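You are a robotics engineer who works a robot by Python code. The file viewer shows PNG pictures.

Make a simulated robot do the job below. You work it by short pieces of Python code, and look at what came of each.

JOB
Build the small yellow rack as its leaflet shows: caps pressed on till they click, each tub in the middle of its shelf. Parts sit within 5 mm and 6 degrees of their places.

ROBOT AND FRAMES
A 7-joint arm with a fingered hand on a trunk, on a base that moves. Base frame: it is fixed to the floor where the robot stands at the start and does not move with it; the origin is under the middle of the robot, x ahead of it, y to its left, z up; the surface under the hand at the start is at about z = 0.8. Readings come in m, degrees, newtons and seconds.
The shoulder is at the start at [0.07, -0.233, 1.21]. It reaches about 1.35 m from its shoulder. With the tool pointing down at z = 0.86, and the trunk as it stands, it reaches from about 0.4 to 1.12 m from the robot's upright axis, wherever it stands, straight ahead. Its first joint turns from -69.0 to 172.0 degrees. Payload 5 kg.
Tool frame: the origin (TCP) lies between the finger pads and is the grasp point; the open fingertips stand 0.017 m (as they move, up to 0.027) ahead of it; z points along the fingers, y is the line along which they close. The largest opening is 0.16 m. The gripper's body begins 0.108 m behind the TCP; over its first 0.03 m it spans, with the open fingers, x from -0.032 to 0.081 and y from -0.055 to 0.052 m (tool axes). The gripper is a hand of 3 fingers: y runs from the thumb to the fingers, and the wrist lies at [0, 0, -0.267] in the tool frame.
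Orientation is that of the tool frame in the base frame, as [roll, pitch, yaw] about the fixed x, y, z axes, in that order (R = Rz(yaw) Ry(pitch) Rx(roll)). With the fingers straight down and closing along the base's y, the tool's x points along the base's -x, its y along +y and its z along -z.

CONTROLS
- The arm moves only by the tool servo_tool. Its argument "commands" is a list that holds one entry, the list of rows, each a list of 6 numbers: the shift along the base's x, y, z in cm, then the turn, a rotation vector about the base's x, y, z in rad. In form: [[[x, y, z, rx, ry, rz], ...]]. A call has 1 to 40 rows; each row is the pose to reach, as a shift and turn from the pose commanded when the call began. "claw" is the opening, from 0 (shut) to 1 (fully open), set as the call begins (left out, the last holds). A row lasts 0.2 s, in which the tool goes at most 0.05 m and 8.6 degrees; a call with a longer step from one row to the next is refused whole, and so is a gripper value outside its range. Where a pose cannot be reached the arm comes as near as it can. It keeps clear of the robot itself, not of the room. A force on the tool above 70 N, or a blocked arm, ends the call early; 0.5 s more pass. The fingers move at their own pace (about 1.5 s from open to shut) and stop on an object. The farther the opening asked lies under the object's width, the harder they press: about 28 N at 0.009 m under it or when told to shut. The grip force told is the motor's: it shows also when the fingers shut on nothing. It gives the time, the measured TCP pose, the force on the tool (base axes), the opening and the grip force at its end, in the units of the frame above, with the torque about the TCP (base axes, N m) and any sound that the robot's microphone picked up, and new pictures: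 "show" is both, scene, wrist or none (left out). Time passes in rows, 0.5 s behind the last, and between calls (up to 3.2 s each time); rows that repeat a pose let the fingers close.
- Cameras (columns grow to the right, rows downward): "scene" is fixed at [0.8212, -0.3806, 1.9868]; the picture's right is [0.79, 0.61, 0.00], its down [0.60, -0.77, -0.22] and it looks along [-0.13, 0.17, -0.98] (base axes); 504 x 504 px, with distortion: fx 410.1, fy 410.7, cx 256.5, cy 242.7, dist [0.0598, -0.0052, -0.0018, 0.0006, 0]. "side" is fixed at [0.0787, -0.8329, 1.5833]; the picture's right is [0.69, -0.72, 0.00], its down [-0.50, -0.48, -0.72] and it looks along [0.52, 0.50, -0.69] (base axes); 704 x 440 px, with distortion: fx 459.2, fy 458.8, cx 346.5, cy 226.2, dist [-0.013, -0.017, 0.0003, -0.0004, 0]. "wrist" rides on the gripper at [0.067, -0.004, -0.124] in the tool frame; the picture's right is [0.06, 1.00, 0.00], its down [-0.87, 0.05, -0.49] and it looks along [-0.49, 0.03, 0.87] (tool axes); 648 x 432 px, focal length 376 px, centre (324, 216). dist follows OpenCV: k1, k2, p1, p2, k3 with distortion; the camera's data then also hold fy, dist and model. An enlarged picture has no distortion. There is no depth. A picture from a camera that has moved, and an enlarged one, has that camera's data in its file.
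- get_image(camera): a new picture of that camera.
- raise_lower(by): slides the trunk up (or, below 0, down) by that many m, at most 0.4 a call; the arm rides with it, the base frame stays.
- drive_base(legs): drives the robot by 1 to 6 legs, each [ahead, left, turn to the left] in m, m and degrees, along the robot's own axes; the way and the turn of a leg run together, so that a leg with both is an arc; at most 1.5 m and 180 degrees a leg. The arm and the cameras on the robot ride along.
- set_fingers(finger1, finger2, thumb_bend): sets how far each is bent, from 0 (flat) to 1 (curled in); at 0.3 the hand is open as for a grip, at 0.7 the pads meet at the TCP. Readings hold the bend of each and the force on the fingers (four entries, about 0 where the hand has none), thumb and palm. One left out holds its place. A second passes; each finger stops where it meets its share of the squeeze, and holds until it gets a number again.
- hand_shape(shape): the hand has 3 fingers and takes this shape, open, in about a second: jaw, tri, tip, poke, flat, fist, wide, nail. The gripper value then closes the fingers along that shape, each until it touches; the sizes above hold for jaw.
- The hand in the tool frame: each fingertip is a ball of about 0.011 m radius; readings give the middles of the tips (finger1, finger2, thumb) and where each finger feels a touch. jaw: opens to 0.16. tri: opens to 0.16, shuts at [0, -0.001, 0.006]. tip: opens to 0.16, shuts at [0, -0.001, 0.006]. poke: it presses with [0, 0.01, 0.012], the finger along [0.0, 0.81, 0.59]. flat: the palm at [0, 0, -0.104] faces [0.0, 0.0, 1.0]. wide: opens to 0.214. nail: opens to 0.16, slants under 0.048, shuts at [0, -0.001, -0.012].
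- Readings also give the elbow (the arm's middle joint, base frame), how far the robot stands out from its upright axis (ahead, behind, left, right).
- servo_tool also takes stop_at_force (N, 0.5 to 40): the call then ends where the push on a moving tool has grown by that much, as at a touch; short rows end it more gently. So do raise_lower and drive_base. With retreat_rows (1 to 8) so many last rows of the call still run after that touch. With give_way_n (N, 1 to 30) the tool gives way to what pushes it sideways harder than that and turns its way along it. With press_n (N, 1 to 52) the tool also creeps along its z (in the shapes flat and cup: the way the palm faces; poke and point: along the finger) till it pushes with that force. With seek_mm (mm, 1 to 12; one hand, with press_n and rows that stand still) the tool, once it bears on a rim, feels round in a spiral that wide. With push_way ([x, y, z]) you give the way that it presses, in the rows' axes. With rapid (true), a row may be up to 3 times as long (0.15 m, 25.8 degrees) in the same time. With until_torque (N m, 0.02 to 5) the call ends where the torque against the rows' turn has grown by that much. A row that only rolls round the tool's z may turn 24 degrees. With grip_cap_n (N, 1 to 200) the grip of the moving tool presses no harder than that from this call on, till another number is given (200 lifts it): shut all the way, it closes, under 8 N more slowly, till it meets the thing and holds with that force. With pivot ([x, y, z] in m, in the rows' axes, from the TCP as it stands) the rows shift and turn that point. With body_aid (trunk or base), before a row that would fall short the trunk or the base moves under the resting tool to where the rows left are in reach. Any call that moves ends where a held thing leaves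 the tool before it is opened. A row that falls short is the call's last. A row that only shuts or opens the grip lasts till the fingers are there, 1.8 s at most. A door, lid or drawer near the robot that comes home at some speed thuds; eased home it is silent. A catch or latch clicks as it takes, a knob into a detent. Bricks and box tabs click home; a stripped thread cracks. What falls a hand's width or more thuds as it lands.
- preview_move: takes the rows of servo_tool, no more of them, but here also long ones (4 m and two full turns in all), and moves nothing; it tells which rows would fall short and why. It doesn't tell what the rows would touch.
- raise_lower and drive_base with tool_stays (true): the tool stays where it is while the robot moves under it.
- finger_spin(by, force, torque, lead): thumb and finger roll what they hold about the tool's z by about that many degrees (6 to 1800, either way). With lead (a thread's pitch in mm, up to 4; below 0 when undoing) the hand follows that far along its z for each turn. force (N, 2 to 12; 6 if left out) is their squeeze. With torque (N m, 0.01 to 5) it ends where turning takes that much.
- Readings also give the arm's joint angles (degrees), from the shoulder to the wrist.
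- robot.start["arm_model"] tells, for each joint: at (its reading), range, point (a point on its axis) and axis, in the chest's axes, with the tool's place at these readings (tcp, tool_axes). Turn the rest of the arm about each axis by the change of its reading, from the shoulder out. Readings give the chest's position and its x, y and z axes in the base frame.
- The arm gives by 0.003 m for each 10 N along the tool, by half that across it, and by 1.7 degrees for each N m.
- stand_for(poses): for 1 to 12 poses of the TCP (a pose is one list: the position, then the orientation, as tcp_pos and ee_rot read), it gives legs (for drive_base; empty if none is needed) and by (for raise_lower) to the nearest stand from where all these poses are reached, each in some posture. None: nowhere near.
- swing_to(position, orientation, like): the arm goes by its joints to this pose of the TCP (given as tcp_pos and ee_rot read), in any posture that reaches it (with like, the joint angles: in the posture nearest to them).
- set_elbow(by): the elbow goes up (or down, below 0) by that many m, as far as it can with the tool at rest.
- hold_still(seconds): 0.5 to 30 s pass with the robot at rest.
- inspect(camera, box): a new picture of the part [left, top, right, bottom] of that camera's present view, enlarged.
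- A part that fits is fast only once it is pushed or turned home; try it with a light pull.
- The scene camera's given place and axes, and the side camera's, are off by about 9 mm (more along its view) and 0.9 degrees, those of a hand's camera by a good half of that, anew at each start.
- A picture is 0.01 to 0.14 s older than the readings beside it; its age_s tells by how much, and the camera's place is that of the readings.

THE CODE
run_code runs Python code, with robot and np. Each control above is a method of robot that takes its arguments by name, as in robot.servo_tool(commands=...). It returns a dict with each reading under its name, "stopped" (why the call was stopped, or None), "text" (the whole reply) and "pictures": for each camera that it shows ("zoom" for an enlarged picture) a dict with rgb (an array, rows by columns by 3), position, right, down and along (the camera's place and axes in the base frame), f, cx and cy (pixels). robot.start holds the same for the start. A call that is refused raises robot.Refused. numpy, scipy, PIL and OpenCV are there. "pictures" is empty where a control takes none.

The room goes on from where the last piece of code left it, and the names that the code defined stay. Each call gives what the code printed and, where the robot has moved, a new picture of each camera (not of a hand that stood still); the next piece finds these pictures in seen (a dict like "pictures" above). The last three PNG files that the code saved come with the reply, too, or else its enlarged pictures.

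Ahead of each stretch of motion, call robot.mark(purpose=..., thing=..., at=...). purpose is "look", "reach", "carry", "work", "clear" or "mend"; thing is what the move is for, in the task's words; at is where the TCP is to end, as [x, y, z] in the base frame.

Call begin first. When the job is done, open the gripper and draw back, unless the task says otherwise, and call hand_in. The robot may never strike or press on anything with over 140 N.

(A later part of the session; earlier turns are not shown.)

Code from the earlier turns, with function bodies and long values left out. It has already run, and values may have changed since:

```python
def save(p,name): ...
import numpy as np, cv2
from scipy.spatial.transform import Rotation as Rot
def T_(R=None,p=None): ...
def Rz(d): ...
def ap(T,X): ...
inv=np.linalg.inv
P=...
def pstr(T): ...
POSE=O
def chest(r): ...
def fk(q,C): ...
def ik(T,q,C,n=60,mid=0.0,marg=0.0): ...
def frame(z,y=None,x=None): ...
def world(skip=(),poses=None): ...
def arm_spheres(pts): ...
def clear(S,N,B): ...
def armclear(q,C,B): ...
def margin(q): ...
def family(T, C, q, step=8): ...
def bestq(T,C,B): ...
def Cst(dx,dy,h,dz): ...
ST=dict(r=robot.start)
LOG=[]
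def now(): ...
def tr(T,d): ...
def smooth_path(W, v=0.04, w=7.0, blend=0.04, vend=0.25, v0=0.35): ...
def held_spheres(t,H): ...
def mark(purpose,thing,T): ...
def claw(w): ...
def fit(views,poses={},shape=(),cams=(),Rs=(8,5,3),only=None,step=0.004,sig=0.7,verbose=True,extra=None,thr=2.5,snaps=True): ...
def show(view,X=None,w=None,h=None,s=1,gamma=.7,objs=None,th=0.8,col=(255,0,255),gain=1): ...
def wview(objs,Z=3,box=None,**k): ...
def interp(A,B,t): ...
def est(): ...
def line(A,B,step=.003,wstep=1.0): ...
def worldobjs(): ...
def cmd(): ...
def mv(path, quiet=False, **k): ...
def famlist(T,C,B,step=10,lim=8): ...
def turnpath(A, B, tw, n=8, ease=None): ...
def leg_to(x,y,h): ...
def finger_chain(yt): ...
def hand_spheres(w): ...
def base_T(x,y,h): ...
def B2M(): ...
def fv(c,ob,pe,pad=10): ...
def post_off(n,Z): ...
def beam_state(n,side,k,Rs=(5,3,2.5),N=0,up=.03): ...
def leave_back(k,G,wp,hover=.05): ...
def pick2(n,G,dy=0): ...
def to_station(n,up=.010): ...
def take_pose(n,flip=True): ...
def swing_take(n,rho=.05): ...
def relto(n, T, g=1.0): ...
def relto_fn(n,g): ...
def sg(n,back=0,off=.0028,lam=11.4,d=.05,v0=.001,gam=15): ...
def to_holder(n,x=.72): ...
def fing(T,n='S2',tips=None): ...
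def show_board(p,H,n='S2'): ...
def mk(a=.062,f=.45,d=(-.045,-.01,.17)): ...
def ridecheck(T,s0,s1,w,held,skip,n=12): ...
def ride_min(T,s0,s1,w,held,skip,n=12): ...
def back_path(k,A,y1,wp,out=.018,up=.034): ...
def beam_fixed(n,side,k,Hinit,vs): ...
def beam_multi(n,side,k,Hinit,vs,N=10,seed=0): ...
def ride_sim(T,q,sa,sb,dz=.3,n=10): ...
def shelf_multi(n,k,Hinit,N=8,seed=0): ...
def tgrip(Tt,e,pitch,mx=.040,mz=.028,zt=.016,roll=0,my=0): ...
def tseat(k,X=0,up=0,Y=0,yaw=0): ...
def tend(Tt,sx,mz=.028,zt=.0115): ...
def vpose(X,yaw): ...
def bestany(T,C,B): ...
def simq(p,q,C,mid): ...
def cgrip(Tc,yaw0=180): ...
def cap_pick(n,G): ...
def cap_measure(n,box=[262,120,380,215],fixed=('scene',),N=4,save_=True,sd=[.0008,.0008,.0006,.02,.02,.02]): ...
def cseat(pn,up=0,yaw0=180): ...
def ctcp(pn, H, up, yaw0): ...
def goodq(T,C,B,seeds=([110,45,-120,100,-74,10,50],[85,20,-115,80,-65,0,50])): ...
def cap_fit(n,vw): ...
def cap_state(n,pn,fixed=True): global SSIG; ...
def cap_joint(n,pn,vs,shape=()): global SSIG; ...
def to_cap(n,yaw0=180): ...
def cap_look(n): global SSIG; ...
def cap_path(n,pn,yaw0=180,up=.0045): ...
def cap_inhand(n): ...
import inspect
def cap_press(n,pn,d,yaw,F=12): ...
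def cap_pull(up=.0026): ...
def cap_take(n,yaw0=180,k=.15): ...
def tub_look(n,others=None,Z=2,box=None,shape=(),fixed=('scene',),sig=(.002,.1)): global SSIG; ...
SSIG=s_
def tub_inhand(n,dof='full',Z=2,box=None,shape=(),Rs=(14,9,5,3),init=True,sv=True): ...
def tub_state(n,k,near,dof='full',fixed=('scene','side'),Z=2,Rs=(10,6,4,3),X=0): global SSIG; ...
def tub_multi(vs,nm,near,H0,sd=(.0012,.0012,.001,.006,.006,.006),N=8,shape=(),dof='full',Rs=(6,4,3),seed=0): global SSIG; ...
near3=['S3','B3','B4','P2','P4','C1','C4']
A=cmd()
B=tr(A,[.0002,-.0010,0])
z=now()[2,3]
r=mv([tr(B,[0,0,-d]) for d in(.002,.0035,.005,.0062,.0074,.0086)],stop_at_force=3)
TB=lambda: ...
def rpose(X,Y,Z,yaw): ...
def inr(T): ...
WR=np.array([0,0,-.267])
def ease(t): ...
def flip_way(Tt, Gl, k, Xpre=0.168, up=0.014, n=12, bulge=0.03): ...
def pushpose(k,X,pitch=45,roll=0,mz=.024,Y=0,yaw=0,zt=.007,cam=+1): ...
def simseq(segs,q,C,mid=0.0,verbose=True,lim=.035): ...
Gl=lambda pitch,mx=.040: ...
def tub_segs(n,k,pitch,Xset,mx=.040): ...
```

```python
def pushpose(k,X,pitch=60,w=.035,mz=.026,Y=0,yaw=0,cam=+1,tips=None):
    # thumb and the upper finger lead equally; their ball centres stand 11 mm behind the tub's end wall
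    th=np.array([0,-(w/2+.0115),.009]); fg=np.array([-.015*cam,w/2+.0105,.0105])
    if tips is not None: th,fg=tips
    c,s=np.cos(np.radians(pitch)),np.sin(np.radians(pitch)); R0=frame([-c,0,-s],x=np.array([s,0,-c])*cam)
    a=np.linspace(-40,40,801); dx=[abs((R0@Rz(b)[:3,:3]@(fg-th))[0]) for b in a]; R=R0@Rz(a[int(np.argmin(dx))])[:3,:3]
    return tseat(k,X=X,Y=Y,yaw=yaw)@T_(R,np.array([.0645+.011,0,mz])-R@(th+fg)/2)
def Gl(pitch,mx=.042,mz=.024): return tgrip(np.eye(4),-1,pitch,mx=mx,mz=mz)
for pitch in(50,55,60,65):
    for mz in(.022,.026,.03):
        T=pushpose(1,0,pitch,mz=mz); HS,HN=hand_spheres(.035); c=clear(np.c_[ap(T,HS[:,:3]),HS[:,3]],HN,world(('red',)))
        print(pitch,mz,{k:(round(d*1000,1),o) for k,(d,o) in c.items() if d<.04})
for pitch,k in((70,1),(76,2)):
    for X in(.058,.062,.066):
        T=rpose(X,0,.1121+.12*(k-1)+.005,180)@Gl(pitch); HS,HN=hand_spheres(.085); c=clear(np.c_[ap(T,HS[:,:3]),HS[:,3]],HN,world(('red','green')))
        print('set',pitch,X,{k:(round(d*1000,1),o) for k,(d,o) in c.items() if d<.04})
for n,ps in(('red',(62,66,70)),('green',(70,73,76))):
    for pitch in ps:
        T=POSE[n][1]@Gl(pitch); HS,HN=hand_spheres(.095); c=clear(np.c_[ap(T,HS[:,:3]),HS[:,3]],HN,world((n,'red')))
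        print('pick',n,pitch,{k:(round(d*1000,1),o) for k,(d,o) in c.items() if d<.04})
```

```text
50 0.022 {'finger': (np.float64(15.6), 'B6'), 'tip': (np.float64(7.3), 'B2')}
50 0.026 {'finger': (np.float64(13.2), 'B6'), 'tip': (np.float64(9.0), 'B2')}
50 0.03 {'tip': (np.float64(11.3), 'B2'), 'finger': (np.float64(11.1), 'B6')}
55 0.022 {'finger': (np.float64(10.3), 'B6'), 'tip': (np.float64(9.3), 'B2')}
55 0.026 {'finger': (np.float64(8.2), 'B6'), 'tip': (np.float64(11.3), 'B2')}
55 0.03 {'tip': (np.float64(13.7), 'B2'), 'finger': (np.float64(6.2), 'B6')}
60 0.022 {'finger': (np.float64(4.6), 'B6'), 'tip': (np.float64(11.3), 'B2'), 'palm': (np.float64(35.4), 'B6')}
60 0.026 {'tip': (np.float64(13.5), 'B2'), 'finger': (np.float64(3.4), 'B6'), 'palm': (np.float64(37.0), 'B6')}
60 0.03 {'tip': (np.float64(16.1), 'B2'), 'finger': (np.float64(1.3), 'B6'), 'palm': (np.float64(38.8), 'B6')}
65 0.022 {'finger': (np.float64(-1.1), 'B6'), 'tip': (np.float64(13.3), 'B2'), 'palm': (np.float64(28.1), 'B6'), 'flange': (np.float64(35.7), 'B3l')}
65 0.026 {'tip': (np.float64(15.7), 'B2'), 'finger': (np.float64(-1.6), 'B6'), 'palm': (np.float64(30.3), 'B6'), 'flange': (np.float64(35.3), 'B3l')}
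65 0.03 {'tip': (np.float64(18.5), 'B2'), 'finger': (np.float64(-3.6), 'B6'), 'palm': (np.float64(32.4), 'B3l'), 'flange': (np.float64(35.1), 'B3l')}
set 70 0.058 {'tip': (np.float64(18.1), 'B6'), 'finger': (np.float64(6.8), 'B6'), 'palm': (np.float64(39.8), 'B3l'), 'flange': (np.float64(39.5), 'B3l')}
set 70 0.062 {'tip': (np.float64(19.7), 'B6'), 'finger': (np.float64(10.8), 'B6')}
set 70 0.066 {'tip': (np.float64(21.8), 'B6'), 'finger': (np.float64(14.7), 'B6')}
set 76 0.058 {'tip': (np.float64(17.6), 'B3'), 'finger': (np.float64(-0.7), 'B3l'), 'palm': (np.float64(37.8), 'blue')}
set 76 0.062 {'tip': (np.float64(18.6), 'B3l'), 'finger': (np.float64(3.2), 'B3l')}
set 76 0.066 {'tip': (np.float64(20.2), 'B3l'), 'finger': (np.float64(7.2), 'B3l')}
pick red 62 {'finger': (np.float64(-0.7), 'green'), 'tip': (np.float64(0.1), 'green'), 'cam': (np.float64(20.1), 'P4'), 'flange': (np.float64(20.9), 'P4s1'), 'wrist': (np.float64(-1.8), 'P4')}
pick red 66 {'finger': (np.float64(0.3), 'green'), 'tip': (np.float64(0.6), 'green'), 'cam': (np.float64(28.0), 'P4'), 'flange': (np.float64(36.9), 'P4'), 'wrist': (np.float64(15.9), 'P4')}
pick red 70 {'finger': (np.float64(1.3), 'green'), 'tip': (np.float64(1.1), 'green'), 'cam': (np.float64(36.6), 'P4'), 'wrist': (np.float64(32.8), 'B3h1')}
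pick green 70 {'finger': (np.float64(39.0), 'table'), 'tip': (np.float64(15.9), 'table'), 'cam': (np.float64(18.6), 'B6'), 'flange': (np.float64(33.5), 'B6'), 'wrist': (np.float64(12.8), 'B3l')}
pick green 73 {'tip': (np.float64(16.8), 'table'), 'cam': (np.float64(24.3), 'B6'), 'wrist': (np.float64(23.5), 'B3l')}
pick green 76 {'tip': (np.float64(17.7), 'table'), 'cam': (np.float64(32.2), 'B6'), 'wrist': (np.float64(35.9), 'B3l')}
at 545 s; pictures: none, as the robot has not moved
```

```python
import time
KP={'Rpick':(POSE['red'][1]@Gl(69),('red',)),'Gpick':(POSE['green'][1]@Gl(72),('red','green')),
 'pre1':(rpose(.168,0,.126,180)@Gl(69),('red',)),'set1':(rpose(.062,0,.1121,180)@Gl(69),('red',)),'push1':(pushpose(1,0,52,mz=.024),('red',)),
 'pre2':(rpose(.168,0,.246,180)@Gl(72),('red','green')),'push2':(pushpose(2,0,52,mz=.024),('red','green'))}
BW={k:world(v[1]) for k,v in KP.items()}
def scan(T,C,B):
    out=[]
    for s in([70,50,-105,105,-70,-10,0],[45,70,-80,110,-55,-10,0]):
        s=np.array(s,float); F,_,_=fk(s,C); s[6]=np.clip(np.degrees(np.arctan2(T[:3,0]@F[:3,1],T[:3,0]@F[:3,0])),-165,165)
        q,e=ik(T,s,C,n=40)
        if e<1e-3: break
    else: return []
    for p_ in family(T,C,q,5):
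        if p_[2]>-30: continue
        out.append((margin(p_),armclear(p_,C,B),p_))
    return out
t0=time.time(); RS={}
for st in [(x,y,h,dz) for x,y in((.03,.0),(.03,.04),(.03,-.08)) for h in(10,25,40) for dz in(.18,.30)]:
    C=Cst(*st); row=[]
    for k,(T,_) in KP.items():
        o=[a for a in scan(T,C,BW[k]) if a[2][1]<84]
        if not o: row.append('%s -'%k); continue
        b=max(o,key=lambda a:min(min(a[0],30)/30,min(a[1],.05)/.05)); row.append('%s m%d c%d j2 %d j3 %d'%(k,b[0],b[1]*1000,b[2][1],b[2][2]))
    print(st,' | '.join(row))
    if time.time()-t0>200: break
print(time.time()-t0)
```

```text
(0.03, 0.0, 10, 0.18) Rpick m24 c29 j2 42 j3 -111 | Gpick m26 c21 j2 51 j3 -120 | pre1 m12 c84 j2 43 j3 -134 | set1 m13 c93 j2 50 j3 -133 | push1 m10 c114 j2 44 j3 -133 | pre2 m10 c103 j2 44 j3 -135 | push2 m7 c142 j2 44 j3 -139
(0.03, 0.0, 10, 0.3) Rpick m32 c31 j2 41 j3 -107 | Gpick m32 c24 j2 50 j3 -112 | pre1 m15 c75 j2 43 j3 -127 | set1 m17 c100 j2 49 j3 -126 | push1 m14 c122 j2 42 j3 -132 | pre2 m14 c97 j2 45 j3 -132 | push2 m10 c130 j2 44 j3 -133
(0.03, 0.0, 25, 0.18) Rpick m21 c32 j2 62 j3 -103 | Gpick m23 c24 j2 73 j3 -112 | pre1 m7 c77 j2 66 j3 -137 | set1 m7 c97 j2 73 j3 -137 | push1 m5 c119 j2 66 j3 -141 | pre2 m1 c99 j2 65 j3 -145 | push2 -
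(0.03, 0.0, 25, 0.3) Rpick m31 c35 j2 60 j3 -95 | Gpick m31 c26 j2 70 j3 -89 | pre1 m13 c69 j2 65 j3 -129 | set1 m15 c102 j2 71 j3 -129 | push1 m12 c115 j2 64 j3 -130 | pre2 m8 c92 j2 67 j3 -137 | push2 m5 c124 j2 66 j3 -141
(0.03, 0.0, 40, 0.18) Rpick m20 c34 j2 82 j3 -62 | Gpick - | pre1 - | set1 - | push1 - | pre2 - | push2 -
(0.03, 0.0, 40, 0.3) Rpick m29 c36 j2 75 j3 -50 | Gpick - | pre1 - | set1 - | push1 - | pre2 - | push2 -
(0.03, 0.04, 10, 0.18) Rpick m27 c28 j2 45 j3 -115 | Gpick m15 c19 j2 52 j3 -131 | pre1 m11 c82 j2 46 j3 -134 | set1 m13 c94 j2 54 j3 -133 | push1 m9 c112 j2 46 j3 -137 | pre2 m7 c102 j2 46 j3 -139 | push2 m5 c138 j2 46 j3 -141
(0.03, 0.04, 10, 0.3) Rpick m35 c30 j2 44 j3 -111 | Gpick m26 c22 j2 52 j3 -120 | pre1 m15 c73 j2 46 j3 -129 | set1 m16 c100 j2 53 j3 -127 | push1 m12 c118 j2 45 j3 -131 | pre2 m12 c97 j2 48 j3 -134 | push2 m9 c128 j2 46 j3 -137
(0.03, 0.04, 25, 0.18) Rpick m25 c31 j2 66 j3 -111 | Gpick m15 c21 j2 75 j3 -131 | pre1 m5 c75 j2 69 j3 -140 | set1 m4 c98 j2 77 j3 -141 | push1 m3 c114 j2 69 j3 -141 | pre2 - | push2 -
(0.03, 0.04, 25, 0.3) Rpick m34 c33 j2 64 j3 -99 | Gpick m32 c24 j2 73 j3 -100 | pre1 m13 c68 j2 67 j3 -133 | set1 m14 c103 j2 75 j3 -130 | push1 m11 c114 j2 66 j3 -135 | pre2 m5 c89 j2 71 j3 -138 | push2 m3 c120 j2 69 j3 -141
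(0.03, 0.04, 40, 0.18) Rpick - | Gpick - | pre1 - | set1 - | push1 - | pre2 - | push2 -
(0.03, 0.04, 40, 0.3) Rpick m29 c33 j2 78 j3 -43 | Gpick - | pre1 - | set1 - | push1 - | pre2 - | push2 -
(0.03, -0.08, 10, 0.18) Rpick m19 c30 j2 34 j3 -107 | Gpick m17 c23 j2 44 j3 -109 | pre1 m15 c85 j2 38 j3 -130 | set1 m17 c93 j2 44 j3 -128 | push1 m13 c118 j2 39 j3 -130 | pre2 m13 c105 j2 39 j3 -132 | push2 m11 c145 j2 39 j3 -132
(0.03, -0.08, 10, 0.3) Rpick m26 c34 j2 33 j3 -103 | Gpick m23 c27 j2 44 j3 -101 | pre1 m18 c80 j2 37 j3 -128 | set1 m19 c99 j2 43 j3 -124 | push1 m16 c122 j2 36 j3 -130 | pre2 m15 c100 j2 39 j3 -131 | push2 m13 c136 j2 39 j3 -130
(0.03, -0.08, 25, 0.18) Rpick m20 c32 j2 52 j3 -110 | Gpick m16 c26 j2 64 j3 -104 | pre1 m11 c82 j2 59 j3 -134 | set1 m12 c96 j2 65 j3 -133 | push1 m11 c121 j2 60 j3 -135 | pre2 m6 c102 j2 60 j3 -139 | push2 m6 c141 j2 60 j3 -140
(0.03, -0.08, 25, 0.3) Rpick m23 c38 j2 52 j3 -87 | Gpick m24 c30 j2 62 j3 -88 | pre1 m16 c72 j2 59 j3 -127 | set1 m18 c102 j2 63 j3 -128 | push1 m16 c119 j2 58 j3 -128 | pre2 m11 c96 j2 61 j3 -133 | push2 m11 c130 j2 60 j3 -135
(0.03, -0.08, 40, 0.18) Rpick m21 c35 j2 72 j3 -109 | Gpick m18 c27 j2 83 j3 -121 | pre1 - | set1 - | push1 - | pre2 - | push2 -
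(0.03, -0.08, 40, 0.3) Rpick m24 c40 j2 67 j3 -59 | Gpick m26 c31 j2 75 j3 -39 | pre1 m12 c66 j2 81 j3 -132 | set1 - | push1 m14 c113 j2 79 j3 -130 | pre2 - | push2 -
8.555603981018066
at 545 s; pictures: none, as the robot has not moved
```

```python
def foreclear(q,C,B):
    S,N=arm_spheres(fk(q,C)[1]); c=clear(S,N,B); c={k:v for k,v in c.items() if k!='wrist'}
    k=min(c,key=lambda a:c[a][0]); return c[k][0],c[k][1]
S_,N_=arm_spheres(fk(np.array(ST['r']['joint angles']),chest(ST['r']))[1]); print([(n,round(s[3],3)) for n,s in zip(N_,S_)])
def scan(T,C,B):
    out=[]
    for s in([70,50,-105,105,-70,-10,0],[45,70,-80,110,-55,-10,0]):
        s=np.array(s,float); F,_,_=fk(s,C); s[6]=np.clip(np.degrees(np.arctan2(T[:3,0]@F[:3,1],T[:3,0]@F[:3,0])),-165,165)
        q,e=ik(T,s,C,n=40)
        if e<1e-3: break
    else: return []
    for p_ in family(T,C,q,4):
        if p_[2]>-30: continue
        out.append((margin(p_),)+foreclear(p_,C,B)+(p_,))
    return out
for st in [(x,y,h,.33) for x in(.03,-.03) for y in(0,-.08,-.16) for h in(-10,3,15)]:
    C=Cst(*st); row=[]
    for k,(T,_) in KP.items():
        if k in('set1',): continue
        o=[a for a in scan(T,C,BW[k]) if a[3][1]<84]
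        if not o: row.append('%s -'%k); continue
        b=max(o,key=lambda a:a[0]); row.append('%s m%d c%d j3 %d'%(k,b[0],b[1]*1000,b[3][2]))
    print(st,' | '.join(row))
```

```text
[('upper', np.float64(0.075)), ('upper', np.float64(0.075)), ('upper', np.float64(0.075)), ('upper', np.float64(0.075)), ('upper', np.float64(0.075)), ('fore', np.float64(0.062)), ('fore', np.float64(0.062)), ('fore', np.float64(0.062)), ('fore', np.float64(0.062)), ('fore', np.float64(0.062)), ('fore', np.float64(0.062)), ('fore', np.float64(0.062)), ('wrist', np.float64(0.055)), ('wrist', np.float64(0.055)), ('elbow', np.float64(0.078))]
Traceback (most recent call last):
  File "code308", line 20, in <module>
    o=[a for a in scan(T,C,BW[k]) if a[3][1]<84]
                  ~~~~^^^^^^^^^^^
  File "code308", line 14, in scan
    out.append((margin(p_),)+foreclear(p_,C,B)+(p_,))
                             ~~~~~~~~~^^^^^^^^
  File "code308", line 3, in foreclear
    k=min(c,key=lambda a:c[a][0]); return c[k][0],c[k][1]
ValueError: min() iterable argument is empty
at 545 s; pictures: none, as the robot has not moved
```

```python
def foreclear(q,C,B):
    S,N=arm_spheres(fk(q,C)[1]); c=clear(S,N,B); c={k:v for k,v in c.items() if k!='wrist'}
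    if not c: return .2,''
    k=min(c,key=lambda a:c[a][0]); return c[k][0],c[k][1]
for st in [(x,y,h,.33) for x in(.03,-.03) for y in(0,-.08,-.16) for h in(-10,3,15)]:
    C=Cst(*st); row=[]
    for k,(T,_) in KP.items():
        if k in('set1',): continue
        o=[a for a in scan(T,C,BW[k]) if a[3][1]<84]
        if not o: row.append('%s -'%k); continue
        b=max(o,key=lambda a:a[0]); row.append('%s m%d c%d j3 %d'%(k,b[0],b[1]*1000,b[3][2]))
    print(st,' | '.join(row))
```

```text
(0.03, 0, -10, 0.33) Rpick m34 c7 j3 -110 | Gpick m32 c5 j3 -114 | pre1 m17 c116 j3 -129 | push1 m13 c114 j3 -132 | pre2 m17 c139 j3 -128 | push2 m12 c200 j3 -134
(0.03, 0, 3, 0.33) Rpick m34 c28 j3 -112 | Gpick m33 c19 j3 -113 | pre1 m17 c107 j3 -127 | push1 m14 c126 j3 -131 | pre2 m16 c132 j3 -129 | push2 m12 c200 j3 -134
(0.03, 0, 15, 0.33) Rpick m36 c40 j3 -108 | Gpick m36 c29 j3 -109 | pre1 m17 c101 j3 -129 | push1 m14 c136 j3 -132 | pre2 m13 c125 j3 -132 | push2 m11 c200 j3 -134
(0.03, -0.08, -10, 0.33) Rpick m31 c18 j3 -112 | Gpick m30 c14 j3 -114 | pre1 m18 c117 j3 -128 | push1 m15 c116 j3 -131 | pre2 m18 c142 j3 -128 | push2 m14 c200 j3 -130
(0.03, -0.08, 3, 0.33) Rpick m32 c36 j3 -111 | Gpick m31 c32 j3 -115 | pre1 m18 c108 j3 -128 | push1 m16 c129 j3 -130 | pre2 m17 c132 j3 -129 | push2 m15 c200 j3 -131
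(0.03, -0.08, 15, 0.33) Rpick m33 c48 j3 -110 | Gpick m32 c41 j3 -112 | pre1 m19 c100 j3 -127 | push1 m17 c137 j3 -128 | pre2 m16 c124 j3 -130 | push2 m14 c200 j3 -132
(0.03, -0.16, -10, 0.33) Rpick m26 c6 j3 -105 | Gpick m29 c22 j3 -116 | pre1 m18 c118 j3 -126 | push1 m16 c116 j3 -129 | pre2 m20 c142 j3 -126 | push2 m17 c200 j3 -128
(0.03, -0.16, 3, 0.33) Rpick m31 c39 j3 -114 | Gpick m29 c38 j3 -115 | pre1 m20 c109 j3 -126 | push1 m17 c128 j3 -129 | pre2 m19 c132 j3 -126 | push2 m18 c200 j3 -128
(0.03, -0.16, 15, 0.33) Rpick m30 c48 j3 -113 | Gpick m29 c47 j3 -114 | pre1 m20 c100 j3 -125 | push1 m18 c138 j3 -125 | pre2 m17 c123 j3 -126 | push2 m17 c200 j3 -129
(-0.03, 0, -10, 0.33) Rpick m35 c-8 j3 -109 | Gpick m33 c-7 j3 -113 | pre1 m15 c123 j3 -131 | push1 m10 c98 j3 -136 | pre2 m14 c147 j3 -132 | push2 m9 c200 j3 -136
(-0.03, 0, 3, 0.33) Rpick m35 c7 j3 -108 | Gpick m34 c4 j3 -112 | pre1 m16 c116 j3 -130 | push1 m12 c113 j3 -133 | pre2 m14 c140 j3 -132 | push2 m10 c200 j3 -136
(-0.03, 0, 15, 0.33) Rpick m37 c21 j3 -107 | Gpick m36 c13 j3 -108 | pre1 m16 c109 j3 -129 | push1 m13 c122 j3 -131 | pre2 m12 c132 j3 -131 | push2 m10 c200 j3 -136
(-0.03, -0.08, -10, 0.33) Rpick m31 c-12 j3 -104 | Gpick m31 c-1 j3 -113 | pre1 m15 c125 j3 -129 | push1 m11 c99 j3 -135 | pre2 m17 c149 j3 -129 | push2 m12 c200 j3 -134
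(-0.03, -0.08, 3, 0.33) Rpick m34 c17 j3 -111 | Gpick m32 c13 j3 -112 | pre1 m17 c117 j3 -128 | push1 m14 c114 j3 -132 | pre2 m16 c140 j3 -129 | push2 m13 c200 j3 -133
(-0.03, -0.08, 15, 0.33) Rpick m34 c32 j3 -110 | Gpick m33 c25 j3 -111 | pre1 m18 c110 j3 -127 | push1 m15 c125 j3 -130 | pre2 m15 c132 j3 -130 | push2 m12 c200 j3 -132
(-0.03, -0.16, -10, 0.33) Rpick m25 c-38 j3 -92 | Gpick m30 c5 j3 -115 | pre1 m15 c130 j3 -131 | push1 m13 c97 j3 -133 | pre2 m17 c200 j3 -127 | push2 m14 c200 j3 -132
(-0.03, -0.16, 3, 0.33) Rpick m33 c22 j3 -113 | Gpick m30 c20 j3 -114 | pre1 m17 c120 j3 -129 | push1 m15 c114 j3 -131 | pre2 m17 c142 j3 -129 | push2 m15 c200 j3 -131
(-0.03, -0.16, 15, 0.33) Rpick m33 c36 j3 -112 | Gpick m31 c34 j3 -113 | pre1 m18 c110 j3 -126 | push1 m17 c125 j3 -129 | pre2 m17 c133 j3 -129 | push2 m15 c200 j3 -129
at 545 s; pictures: none, as the robot has not moved
```

```python
A=cmd(); s0=tuple(ST['r']['robot x, y, heading']); q0=np.array(ST['r']['joint angles'])
Up=tr(A,[0,0,.085])
def red_way(A,Hv):
    a=inr(A); h=inr(Hv)
    W=[A,T_(interp(A,Hv,.45)[:3,:3],ap(TB(),[.235,.5*(a[1,3]+h[1,3]),.33])),T_(interp(A,Hv,.95)[:3,:3],Hv[:3,3]+[0,-.004,.06]),Hv]
    return smooth_path(W,v=.04,w=8,blend=.04,v0=.3,vend=.15)
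def tub_segs(n,k,pitch,Xset,p_end=52,p_st=66):
    Tt=POSE[n][1]; G_=Gl(pitch); H=inv(G_); W=flip_way(Tt,G_,k)
    S_=rpose(Xset,0,.1121+.12*(k-1),180)@G_
    a=smooth_path(W+[tr(S_,[0,0,.006])],v=.04,w=8,blend=.02)
    O=tr(S_,TB()[:3,0]*.062); P0=pushpose(k,Xset+.010,p_st,mz=.024)
    pu=[pushpose(k,X,p_end+(p_st-p_end)*X/(Xset+.01),mz=.024) for X in np.linspace(Xset+.01,0,7)]
    sk=('red',) if n=='red' else ('red','green')
    return [('down',line(tr(Tt@G_,[0,0,.06]),Tt@G_,.02),.095,None,sk),('flip',a,.083,('tub',H),sk),('out',line(S_,O,.02),.099,None,sk),
            ('turn',line(O,P0,.01,5),.035,None,sk),('push',pu,.035,None,sk),('back',line(pu[-1],tr(pu[-1],TB()[:3,0]*.05),.02),.035,None,sk)]
for st in [(.03,-.13,19),(.03,-.18,24)]:
  for mid in (0,.02):
    print('stance',st,'mid',mid)
    C1=chest(ST['r']); q=simq(line(A,Up,.02),q0,C1,mid)[-1]
    D=base_T(*st)@inv(base_T(*s0)); C=D@C1; A2=D@Up; print(pstr(inr(A2)))
    sr=tub_segs('red',1,69,.062); sg_=tub_segs('green',2,72,.064)
    tr1=red_way(A2,sr[0][1][0]); 
    q,Q=simseq([('go',tr1,.14,None,())]+sr,q,C,mid)
    Hg=sg_[0][1][0]; b=sr[-1][1][-1]
    tp,a=turnpath(b,Hg,+1,22); print(a)
    q,Q=simseq([('go',tp,.095,None,('red',))]+sg_,q,C,mid)
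```

```text
'13 green@15', 'cam': '27 P4s1@14', 'wrist': '22 P4s2@15'}
down     n 3 e0.0000 m 24 [80, 37, -113, 105, -59, -35, 76] end [77, 37, -112, 102, -56, -37, 73] elb [ 0.71 -0.48  1.38] {'finger': '1 green@2', 'tip': '0 green@2', 'cam': '30 P4s1@0', 'fore': '51 C4@2', 'wrist': '22 P4s2@0'}
flip     n28 e0.0000 m 13 [93, 48, -119, 97, -70, 18, -110] end [90, 52, -118, 111, -69, 11, -103] elb [ 0.66 -0.62  1.49] {'finger': '11 B6@27', 'tip': '14 green@0', 'cam': '27 P4s1@1', 'held': '6 S1@27', 'fore': '58 C4@0', 'wrist': '22 P4s2@1'}
out      n 4 e0.0000 m 13 [90, 50, -117, 102, -70, 14, -109] end [90, 50, -117, 102, -70, 14, -109] elb [ 0.67 -0.6   1.48] {'tip': '33 B6@0', 'finger': '27 B6@0'}
turn     n 4 e0.0000 m 13 [90, 50, -117, 102, -70, 15, -113] end [89, 49, -118, 101, -70, 17, -125] elb [ 0.68 -0.59  1.48] {}
push     n 7 e0.0000 m 11 [86, 48, -118, 100, -72, 28, -126] end [86, 48, -118, 100, -72, 28, -126] elb [ 0.68 -0.58  1.46] {'finger': '12 B6@6', 'tip': '8 B2@6'}
back     n 3 e0.0000 m 10 [88, 45, -120, 93, -74, 32, -132] end [88, 45, -120, 93, -74, 32, -132] elb [ 0.69 -0.55  1.47] {'finger': '26 B6@0', 'tip': '18 B2@0'}
198.79117976078416
go       n22 e0.0000 m 10 [87, 45, -119, 94, -73, 29, -121] end [74, 49, -104, 111, -66, -37, 81] elb [ 0.66 -0.59  1.38] {'finger': '34 B6@7', 'tip': '18 green@20', 'fore': '60 blue@21', 'wrist': '14 B3l@21', 'cam': '11 B6@21', 'flange': '32 B3l@21'}
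down     n 4 e0.0000 m 17 [74, 49, -103, 111, -66, -37, 81] end [70, 48, -104, 107, -62, -39, 77] elb [ 0.66 -0.59  1.36] {'tip': '16 table@3', 'cam': '11 B6@0', 'flange': '32 B3l@0', 'fore': '45 B3@3', 'wrist': '13 B3l@1'}
flip     n30 e0.0000 m  5 [100, 52, -114, 104, -79, 20, -107] end [101, 55, -115, 119, -76, 15, -98] elb [ 0.65 -0.64  1.55] {'finger': '9 B3l@29', 'tip': '19 B3l@29', 'cam': '12 B6@1', 'held': '6 S2@29', 'flange': '32 B3l@1', 'fore': '53 blue@0', 'wrist': '14 B3l@0'}
out      n 4 e0.0000 m  8 [101, 53, -117, 110, -76, 18, -104] end [101, 53, -117, 110, -76, 18, -104] elb [ 0.66 -0.62  1.56] {'tip': '32 B3l@0', 'finger': '25 B3l@0'}
turn     n 4 e0.0000 m  8 [101, 52, -117, 109, -75, 19, -109] end [101, 51, -119, 107, -75, 23, -122] elb [ 0.67 -0.61  1.55] {}
push     n 7 e0.0000 m  8 [99, 50, -120, 108, -76, 33, -122] end [98, 50, -121, 108, -76, 35, -122] elb [ 0.67 -0.6   1.54] {'finger': '11 B3l@6', 'tip': '8 B6@6'}
back     n 3 e0.0000 m  7 [100, 47, -123, 100, -77, 38, -128] end [100, 47, -123, 100, -77, 38, -128] elb [ 0.68 -0.57  1.55] {'tip': '18 B6@0', 'finger': '25 B3l@0'}
stance (0.03, -0.18, 24) mid 0
[0.1978 0.0625 0.476 ] [180.    -0.1  -68.81]
go       n17 e0.0002 m  8 [124, 49, -120, 121, -76, 17, -14] end [87, 35, -122, 105, -55, -32, 84] elb [ 0.75 -0.45  1.45] {'tip': '13 green@16', 'cam': '27 P4s1@15', 'wrist': '22 P4s2@16'}
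down     n 3 e0.0001 m 23 [84, 34, -123, 102, -52, -33, 82] end [84, 34, -123, 102, -52, -33, 82] elb [ 0.75 -0.44  1.43] {'finger': '1 green@2', 'tip': '0 green@2', 'cam': '30 P4s1@0', 'fore': '52 C4@2', 'wrist': '22 P4s2@0'}
flip     n28 e0.0000 m  0 [108, 42, -147, 106, -47, 23, -97] end [108, 44, -147, 114, -46, 17, -92] elb [ 0.72 -0.55  1.6 ] {'finger': '11 B6@27', 'tip': '14 green@0', 'cam': '27 P4s1@1', 'held': '6 S1@27', 'fore': '60 C4@0', 'wrist': '22 P4s2@1'}
out      n 4 e0.0002 m  0 [107, 42, -147, 106, -46, 22, -97] end [107, 42, -147, 106, -46, 22, -97] elb [ 0.72 -0.53  1.6 ] {'tip': '33 B6@0', 'finger': '27 B6@0'}
turn     n 4 e0.0001 m  0 [107, 42, -147, 106, -46, 23, -101] end [106, 41, -147, 105, -46, 25, -112] elb [ 0.73 -0.52  1.59] {}
push     n 7 e0.0001 m  0 [106, 41, -147, 105, -46, 25, -112] end [102, 41, -146, 105, -46, 36, -113] elb [ 0.73 -0.52  1.56] {'finger': '12 B6@6', 'tip': '8 B2@6'}
back     n 3 e0.0000 m  0 [102, 39, -147, 98, -47, 41, -117] end [102, 39, -147, 98, -47, 41, -117] elb [ 0.74 -0.5   1.56] {'finger': '26 B6@0', 'tip': '18 B2@0'}
198.79117976078416
go       n22 e0.0000 m  1 [102, 40, -145, 99, -48, 37, -108] end [87, 45, -124, 112, -58, -33, 91] elb [ 0.73 -0.55  1.46] {'finger': '34 B6@7', 'tip': '18 green@20', 'wrist': '14 B3l@21', 'cam': '11 B6@21', 'flange': '32 B3l@21'}
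down     n 4 e0.0002 m 22 [84, 44, -125, 109, -53, -34, 89] end [84, 44, -125, 109, -53, -34, 89] elb [ 0.73 -0.54  1.43] {'tip': '16 table@3', 'cam': '11 B6@0', 'flange': '32 B3l@0', 'fore': '56 B3@3', 'wrist': '13 B3l@1'}
flip     n30 e0.0002 m  9 [116, 48, -138, 108, -61, 26, -98] end [116, 51, -137, 121, -60, 19, -90] elb [ 0.68 -0.61  1.64] {'finger': '9 B3l@29', 'tip': '19 B3l@29', 'cam': '12 B6@1', 'held': '6 S2@29', 'flange': '32 B3l@1', 'fore': '61 blue@0', 'wrist': '14 B3l@0'}
out      n 4 e0.0002 m  9 [115, 49, -138, 113, -60, 22, -96] end [115, 49, -138, 113, -60, 22, -96] elb [ 0.69 -0.6   1.64] {'tip': '32 B3l@0', 'finger': '25 B3l@0'}
turn     n 4 e0.0000 m  7 [114, 47, -139, 110, -59, 28, -113] end [114, 47, -139, 110, -59, 28, -113] elb [ 0.7  -0.58  1.64] {}
push     n 7 e0.0000 m  7 [114, 47, -139, 110, -59, 28, -113] end [110, 47, -139, 111, -59, 39, -114] elb [ 0.71 -0.58  1.61] {'finger': '11 B3l@6', 'tip': '8 B6@6'}
back     n 3 e0.0000 m  7 [110, 45, -140, 104, -60, 43, -119] end [110, 45, -140, 104, -60, 43, -119] elb [ 0.71 -0.56  1.62] {'tip': '18 B6@0', 'finger': '25 B3l@0'}
stance (0.03, -0.18, 24) mid 0.02
[0.1978 0.0625 0.476 ] [180.    -0.1  -68.81]
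go       n17 e0.0000 m  8 [124, 49, -119, 121, -76, 16, -14] end [81, 38, -114, 104, -60, -35, 81] elb [ 0.74 -0.47  1.41] {'tip': '13 green@16', 'cam': '27 P4s1@15', 'wrist': '22 P4s2@16'}
down     n 3 e0.0000 m 23 [80, 38, -113, 104, -61, -35, 81] end [77, 37, -112, 101, -57, -37, 78] elb [ 0.73 -0.47  1.38] {'finger': '1 green@2', 'tip': '0 green@2', 'cam': '30 P4s1@0', 'fore': '54 C4@2', 'wrist': '22 P4s2@0'}
flip     n28 e0.0000 m 14 [92, 51, -118, 99, -70, 17, -106] end [89, 54, -116, 113, -68, 10, -98] elb [ 0.69 -0.63  1.48] {'finger': '11 B6@27', 'tip': '14 green@0', 'cam': '27 P4s1@1', 'held': '6 S1@27', 'fore': '60 C4@0', 'wrist': '22 P4s2@1'}
out      n 4 e0.0000 m 14 [89, 52, -115, 104, -70, 13, -105] end [89, 52, -115, 104, -70, 13, -105] elb [ 0.7  -0.61  1.48] {'tip': '33 B6@0', 'finger': '27 B6@0'}
turn     n 4 e0.0000 m 14 [89, 52, -116, 104, -70, 14, -109] end [88, 52, -116, 103, -69, 16, -120] elb [ 0.71 -0.6   1.47] {}
push     n 7 e0.0000 m 12 [85, 50, -116, 102, -71, 27, -122] end [85, 50, -116, 102, -71, 27, -122] elb [ 0.71 -0.59  1.45] {'finger': '12 B6@6', 'tip': '8 B2@6'}
back     n 3 e0.0000 m 11 [86, 48, -118, 95, -73, 31, -127] end [86, 48, -118, 95, -73, 31, -127] elb [ 0.72 -0.57  1.46] {'finger': '26 B6@0', 'tip': '18 B2@0'}
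198.79117976078416
go       n22 e0.0000 m 11 [86, 49, -117, 96, -73, 28, -117] end [74, 50, -104, 111, -68, -37, 87] elb [ 0.7  -0.59  1.38] {'finger': '34 B6@7', 'tip': '18 green@20', 'wrist': '14 B3l@21', 'cam': '11 B6@21', 'flange': '32 B3l@21'}
down     n 4 e0.0000 m 15 [74, 50, -104, 111, -68, -37, 87] end [70, 49, -104, 108, -63, -39, 83] elb [ 0.69 -0.59  1.36] {'tip': '16 table@3', 'cam': '11 B6@0', 'flange': '32 B3l@0', 'fore': '51 B3@3', 'wrist': '13 B3l@1'}
flip     n30 e0.0000 m  5 [99, 54, -112, 106, -79, 19, -103] end [99, 57, -113, 120, -75, 15, -93] elb [ 0.68 -0.65  1.54] {'finger': '9 B3l@29', 'tip': '19 B3l@29', 'cam': '12 B6@1', 'held': '6 S2@29', 'flange': '32 B3l@1', 'fore': '60 blue@0', 'wrist': '14 B3l@0'}
out      n 4 e0.0000 m  8 [100, 55, -115, 112, -76, 17, -100] end [100, 55, -115, 112, -76, 17, -100] elb [ 0.69 -0.64  1.55] {'tip': '32 B3l@0', 'finger': '25 B3l@0'}
turn     n 4 e0.0000 m  8 [100, 55, -115, 111, -75, 18, -104] end [99, 54, -117, 109, -75, 23, -117] elb [ 0.69 -0.63  1.54] {}
push     n 7 e0.0000 m  9 [99, 54, -117, 109, -75, 26, -117] end [97, 53, -118, 110, -75, 34, -118] elb [ 0.7  -0.62  1.53] {'finger': '11 B3l@6', 'tip': '8 B6@6'}
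back     n 3 e0.0000 m  7 [98, 50, -120, 102, -76, 37, -123] end [98, 50, -120, 102, -76, 37, -123] elb [ 0.71 -0.6   1.54] {'tip': '18 B6@0', 'finger': '25 B3l@0'}
at 545 s; pictures: none, as the robot has not moved
```

```python
seen_=set()
for r_ in LOG:
    r_=r_ if isinstance(r_,dict) else r_[-1]
    if isinstance(r_,dict) and r_.get('shape')=='jaw' and 'fingertips' in r_:
        k=round(r_['width'],2)
        if k not in seen_: seen_.add(k); print(r_['width'],r_['bend'],r_['fingertips'])
print([a.round(4) for a in finger_chain(.0585)])
```

```text
0.16 [0.3, 0.3, 0.3] [[0.0151, 0.0895, 0.0065], [-0.0151, 0.0899, 0.0065], [0.0004, -0.0921, 0.0051]]
0.0363 [0.61, 0.61, 0.61] [[0.0146, 0.028, 0.0058], [-0.0149, 0.0279, 0.0062], [-0.0004, -0.0307, 0.0047]]
0.0192 [0.65, 0.65, 0.66] [[0.0147, 0.0198, 0.0061], [-0.0144, 0.0206, 0.0059], [-0.0003, -0.0183, 0.0037]]
0.0298 [0.63, 0.63, 0.62] [[0.0154, 0.0252, 0.0059], [-0.0148, 0.0243, 0.0062], [-0.0002, -0.0259, 0.0049]]
0.0129 [0.68, 0.68, 0.67] [[0.0147, 0.0137, 0.0058], [-0.0147, 0.0153, 0.006], [0.0002, -0.0127, 0.002]]
0.0769 [0.54, 0.54, 0.47] [[0.0144, 0.0427, 0.0056], [-0.0151, 0.0432, 0.0058], [-0.0004, -0.0562, 0.005]]
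0.1389 [0.35, 0.35, 0.35] [[0.0148, 0.0795, 0.0062], [-0.0152, 0.0796, 0.0062], [0.0003, -0.0818, 0.0047]]
0.1216 [0.4, 0.4, 0.4] [[0.0147, 0.0708, 0.0063], [-0.0155, 0.0707, 0.0061], [-0.0003, -0.0722, 0.0049]]
[array([ 0.039, -0.108]), array([ 0.0628, -0.061 ]), array([ 0.0675, -0.0204]), array([0.0585, 0.0058])]
at 545 s; pictures: none, as the robot has not moved
```

```python
A=cmd(); Up=tr(A,[0,0,.062])
p0=[A,A]+smooth_path([A,Up],v=.018,v0=.3,vend=.3)
mark('clear','blue tub',Up); r=mv(p0,claw=claw(.141))
def tub_placed(n,k,near,fixed=('scene','side'),wrist=True,N=6,Z=2):
    ob=worldobjs(); T0=POSE[n][1].copy(); pe=np.array([ap(T0,[x,y,z]) for x in(-.09,.09) for y in(-.07,.07) for z in(0,.05)])
    vs=[]
    if wrist:
        vw=wview(ob,Z=Z); vw['balls']=[(c,r_-.002) for c,r_ in vw['balls']]; vs=[vw]
        global SSIG
        s=SSIG.copy(); SSIG=np.r_[[.003]*3,[np.radians(.25)]*3]; fit([vw],Rs=(10,6,4),only=list(near),step=.003); SSIG=s
    vs+=[fv(c,ob,pe,8) for c in fixed]
    rg=np.random.default_rng(0); out=[]
    for i in range(N):
        d=rg.normal(size=3)*[.0018,.0018,.6]*(i>0); POSE[n][1]=T0@T_(Rz(d[2]),[d[0],d[1],0])
        f=fit(vs,{n:'plane'},only=[n],Rs=(8,5,3),step=.002,snaps=False,verbose=False); e=np.concatenate(f['r']); out.append((int((np.abs(e)<.9).sum()),POSE[n][1].copy()))
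    out.sort(key=lambda a:-a[0]); print([(o[0],(inv(tseat(k))@o[1])[:2,3].round(4).tolist()) for o in out]); POSE[n][1]=out[0][1]
    f=fit(vs,{n:'plane'},only=[n]+list(near),Rs=(3,2.5),step=.002)
    print(n,'vs middle of shelf',pstr(inv(tseat(k))@POSE[n][1]),'est-cmd',((est()[:3,3]-cmd()[:3,3])*1000).round(1))
    for i,v in enumerate(vs): save(show(v,w=1200 if (i==0 and wrist) else 800),'l%d.png'%(i+1))
    return vs
vs=tub_placed('blue',3,near3)
```

```text
t 548.0 stop None | tcp [0.5417, -0.2406, 1.2541] err [-0.6  2.4  0.7] [0.21 0.29 0.07] F [0.3, -1.1, 0.8] M [0.03, -0.02, -0.02] w 0.1385 g 0.1 q [124, 49, -120, 121, -75, 16, -17] {}
fit  wr:244/0.38
[(237, [0.0003, 0.0002]), (236, [0.0003, 0.0002]), (236, [0.0003, 0.0002]), (216, [0.0003, 0.0001]), (176, [-0.0028, 0.0001]), (109, [0.0032, 0.0014])]
fit  wr:522/0.54 sc:399/0.62 si:585/0.60
blue vs middle of shelf [0.0003 0.0002 0.    ] [ 0.    0.   -0.11] est-cmd [-0.1  1.   0.1]
at 548 s; pictures: scene, wrist, side, l1.png, l2.png, l3.png
```

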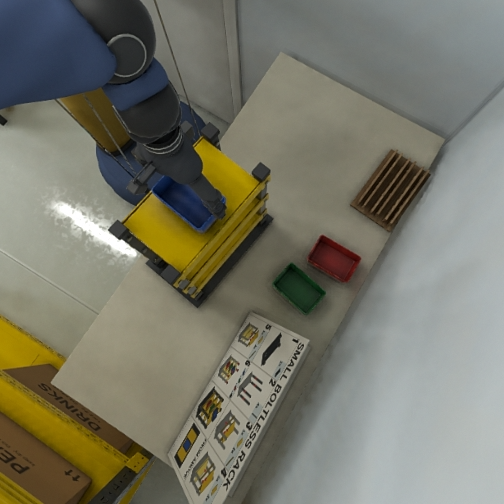

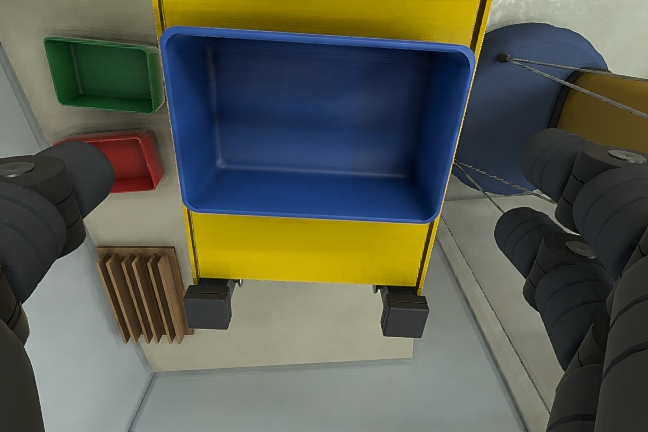

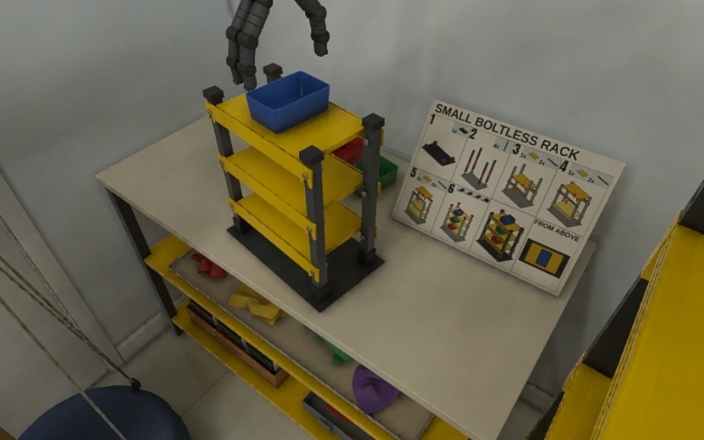

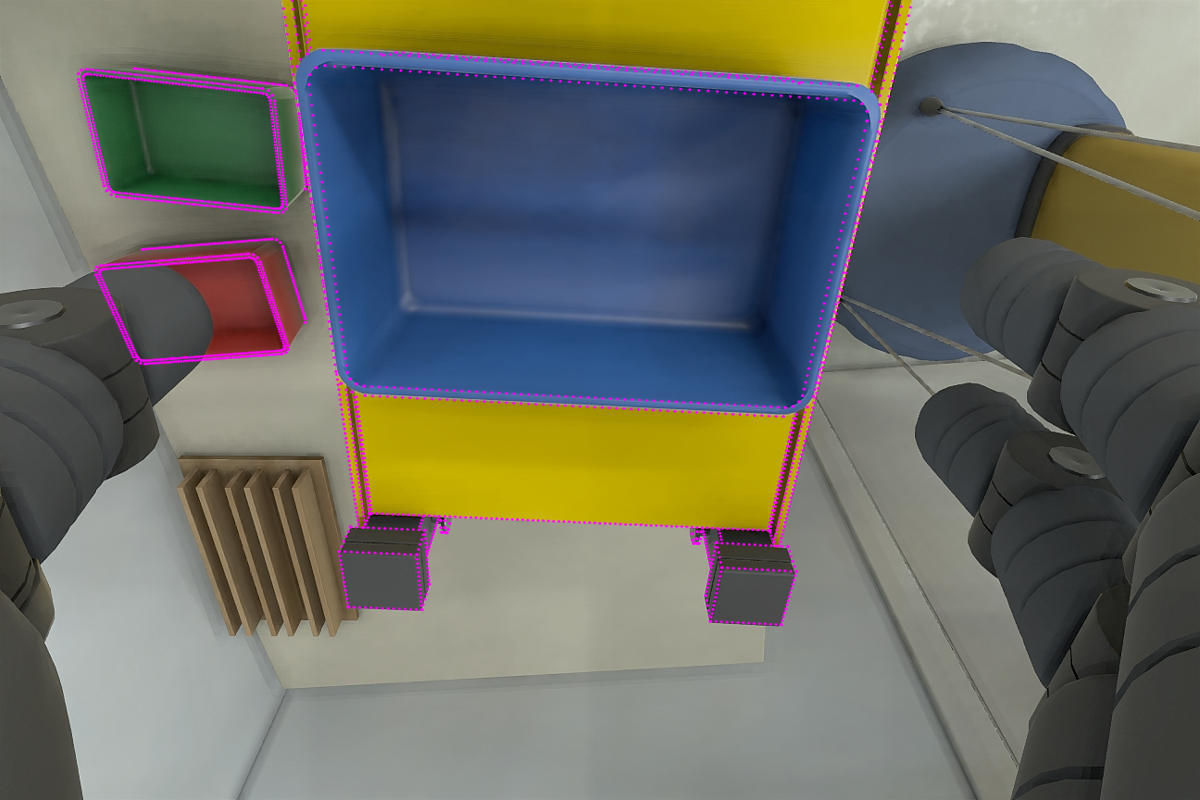

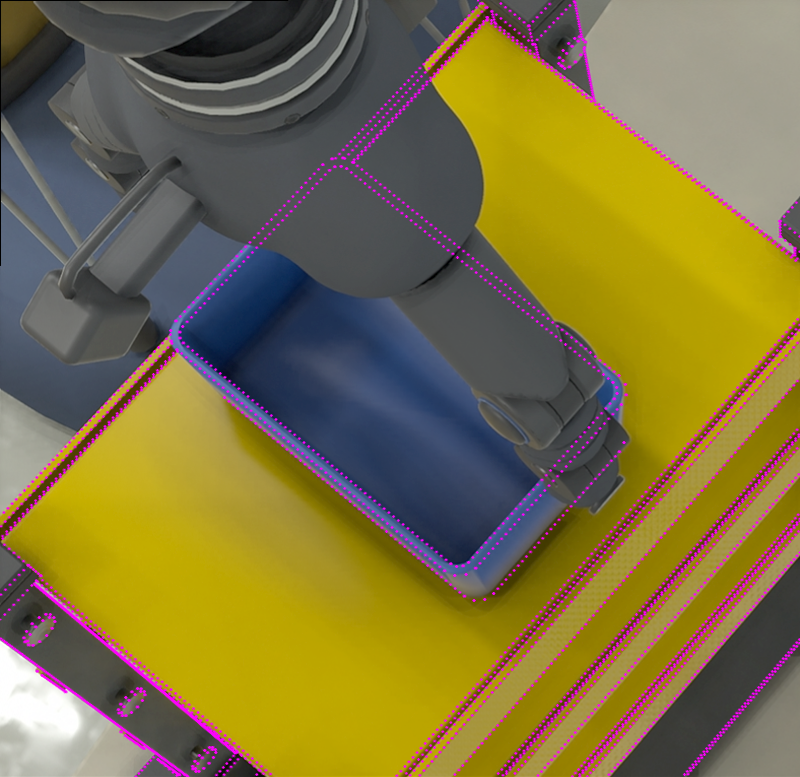

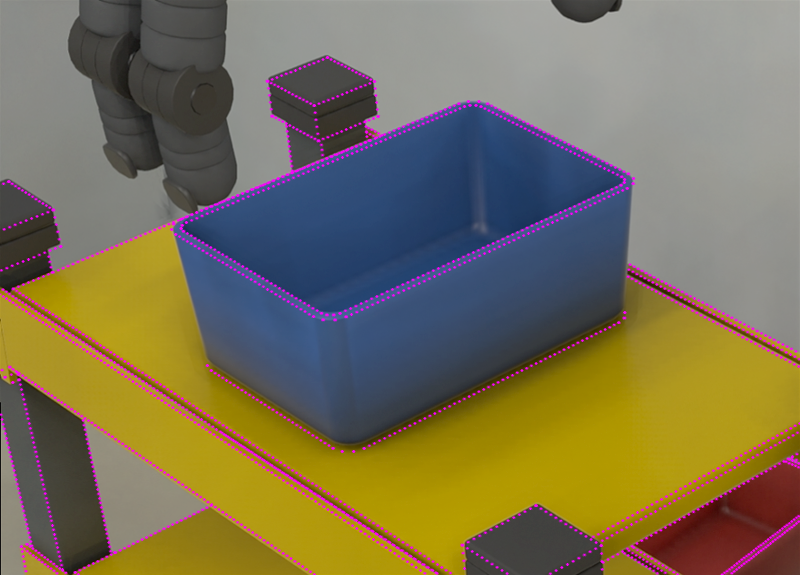

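```python
def Gl(pitch,mx=.042,mz=.033): return tgrip(np.eye(4),-1,pitch,mx=mx,mz=mz,zt=.0057)
def pushpose(k,X,pitch=60,w=.035,mz=.024,Y=0,yaw=0,tips=None,half=.0625):
    th=np.array([0,-(w/2+.0125),.0047]); fg=np.array([-.015,w/2+.010,.006])
    if tips is not None: th,fg=tips
    c,s=np.cos(np.radians(pitch)),np.sin(np.radians(pitch)); R0=frame([-c,0,-s],x=np.array([s,0,-c]))
    a=np.linspace(-40,40,801); dx=[abs((R0@Rz(b)[:3,:3]@(fg-th))[0]) for b in a]; R=R0@Rz(a[int(np.argmin(dx))])[:3,:3]
    return tseat(k,X=X,Y=Y,yaw=yaw)@T_(R,np.array([half+.011,0,mz])-R@(th+fg)/2)
s0=tuple(ST['r']['robot x, y, heading']); s1=(.03,-.14,20)
print(s0,leg_to(*s1)); D,c=ride_min(cmd(),s0,s1,.141,None,()); print(c,pstr(inr(D@cmd())))
C=D@chest(ST['r']); q=np.array(ST['r']['joint angles'])
def red_way(A,G):
    Hv=tr(G,TB()[:3,0]*.004+np.array([0,0,.05])); a=inr(A); h=inr(Hv)
    W=[A,T_(interp(A,Hv,.45)[:3,:3],ap(TB(),[.245,.5*(a[1,3]+h[1,3]),.32])),T_(interp(A,Hv,.95)[:3,:3],Hv[:3,3]+[.008,-.004,.06]),Hv]
    return smooth_path(W,v=.04,w=8,blend=.04,v0=.3,vend=.15)
for mid in(0,.02):
    sr=tub_segs('red',1,70,.062)
    simseq([('go',red_way(D@cmd(),POSE['red'][1]@Gl(70)),.093,None,())]+sr,q,C,mid)
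print(robot.stand_for(poses=[list(map(float,T[:3,3]))+list(map(float,Rot.from_matrix(T[:3,:3]).as_euler('xyz',degrees=True))) for T in(POSE['red'][1]@Gl(70),pushpose(1,0,52),pushpose(2,0,52))]))
```

```text
(-0.1185, 0.0222, 2.7) [0.11410754110266846, -0.18896999535091677, 17.3]
{'finger': (62, 'blue'), 'tip': (34, 'blue')} [0.1958 0.0528 0.453 ] [180.    -0.1  -72.81]
go       n16 e0.0001 m  9 [122, 49, -121, 121, -74, 15, -14] end [87, 35, -121, 104, -55, -30, 80] elb [ 0.73 -0.46  1.46] {'tip': '21 red@15', 'wrist': '34 P4s2@15'}
down     n 4 e0.0002 m 24 [83, 34, -123, 101, -51, -32, 78] end [83, 34, -123, 101, -51, -32, 78] elb [ 0.73 -0.45  1.43] {'finger': '1 green@3', 'tip': '1 green@3', 'cam': '33 P4s1@0', 'fore': '56 C4@3', 'wrist': '30 P4s2@0'}
flip     n28 e0.0001 m  0 [109, 40, -147, 101, -44, 26, -92] end [108, 42, -147, 114, -46, 16, -95] elb [ 0.7  -0.54  1.61] {'finger': '7 B6@27', 'tip': '15 green@0', 'cam': '32 P4s1@1', 'held': '6 S1@27', 'fore': '64 C4@0', 'wrist': '30 P4s2@1'}
out      n 4 e0.0002 m  0 [107, 40, -147, 106, -46, 21, -100] end [107, 40, -147, 106, -46, 21, -100] elb [ 0.7  -0.52  1.6 ] {'tip': '30 B6@0', 'finger': '23 B6@0'}
turn     n 4 e0.0002 m  0 [107, 40, -147, 106, -46, 22, -104] end [105, 39, -147, 104, -46, 25, -115] elb [ 0.71 -0.51  1.59] {}
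push     n 7 e0.0002 m  0 [105, 39, -147, 104, -46, 25, -115] end [102, 39, -147, 104, -47, 36, -116] elb [ 0.71 -0.5   1.56] {'finger': '10 B6@6', 'tip': '3 B2@6'}
back     n 3 e0.0000 m  0 [102, 37, -147, 99, -48, 39, -119] end [101, 37, -147, 97, -49, 41, -120] elb [ 0.72 -0.49  1.56] {'finger': '24 B6@0', 'tip': '13 B2@0'}
go       n16 e0.0000 m  9 [122, 49, -120, 121, -74, 14, -14] end [82, 37, -113, 104, -60, -33, 77] elb [ 0.72 -0.48  1.42] {'tip': '21 red@15', 'wrist': '34 P4s2@15'}
down     n 4 e0.0000 m 24 [81, 37, -113, 104, -60, -33, 77] end [76, 37, -112, 101, -57, -35, 73] elb [ 0.71 -0.48  1.38] {'finger': '1 green@3', 'tip': '1 green@3', 'cam': '33 P4s1@0', 'fore': '57 C4@3', 'wrist': '30 P4s2@0'}
flip     n28 e0.0000 m 14 [92, 49, -118, 98, -70, 17, -109] end [90, 53, -117, 112, -69, 9, -101] elb [ 0.67 -0.62  1.48] {'finger': '7 B6@27', 'tip': '15 green@0', 'cam': '32 P4s1@1', 'held': '6 S1@27', 'fore': '64 C4@0', 'wrist': '30 P4s2@1'}
out      n 4 e0.0000 m 13 [89, 51, -116, 104, -70, 13, -107] end [89, 51, -116, 104, -70, 13, -107] elb [ 0.68 -0.6   1.48] {'tip': '30 B6@0', 'finger': '23 B6@0'}
turn     n 4 e0.0000 m 13 [89, 51, -116, 103, -70, 13, -111] end [88, 50, -117, 102, -70, 16, -123] elb [ 0.68 -0.59  1.47] {}
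push     n 7 e0.0000 m 11 [85, 48, -118, 101, -72, 27, -125] end [85, 48, -118, 101, -72, 27, -125] elb [ 0.69 -0.58  1.45] {'finger': '10 B6@6', 'tip': '3 B2@6'}
back     n 3 e0.0000 m 10 [87, 46, -119, 94, -74, 31, -130] end [87, 46, -119, 94, -74, 31, -130] elb [ 0.7  -0.56  1.46] {'finger': '24 B6@0', 'tip': '13 B2@0'}
{'stopped': None, 'text': 'legs: []\nby: -0.1', 'legs': [], 'by': -0.1, 'pictures': {}}
at 548 s; pictures: scene, wrist, side
```

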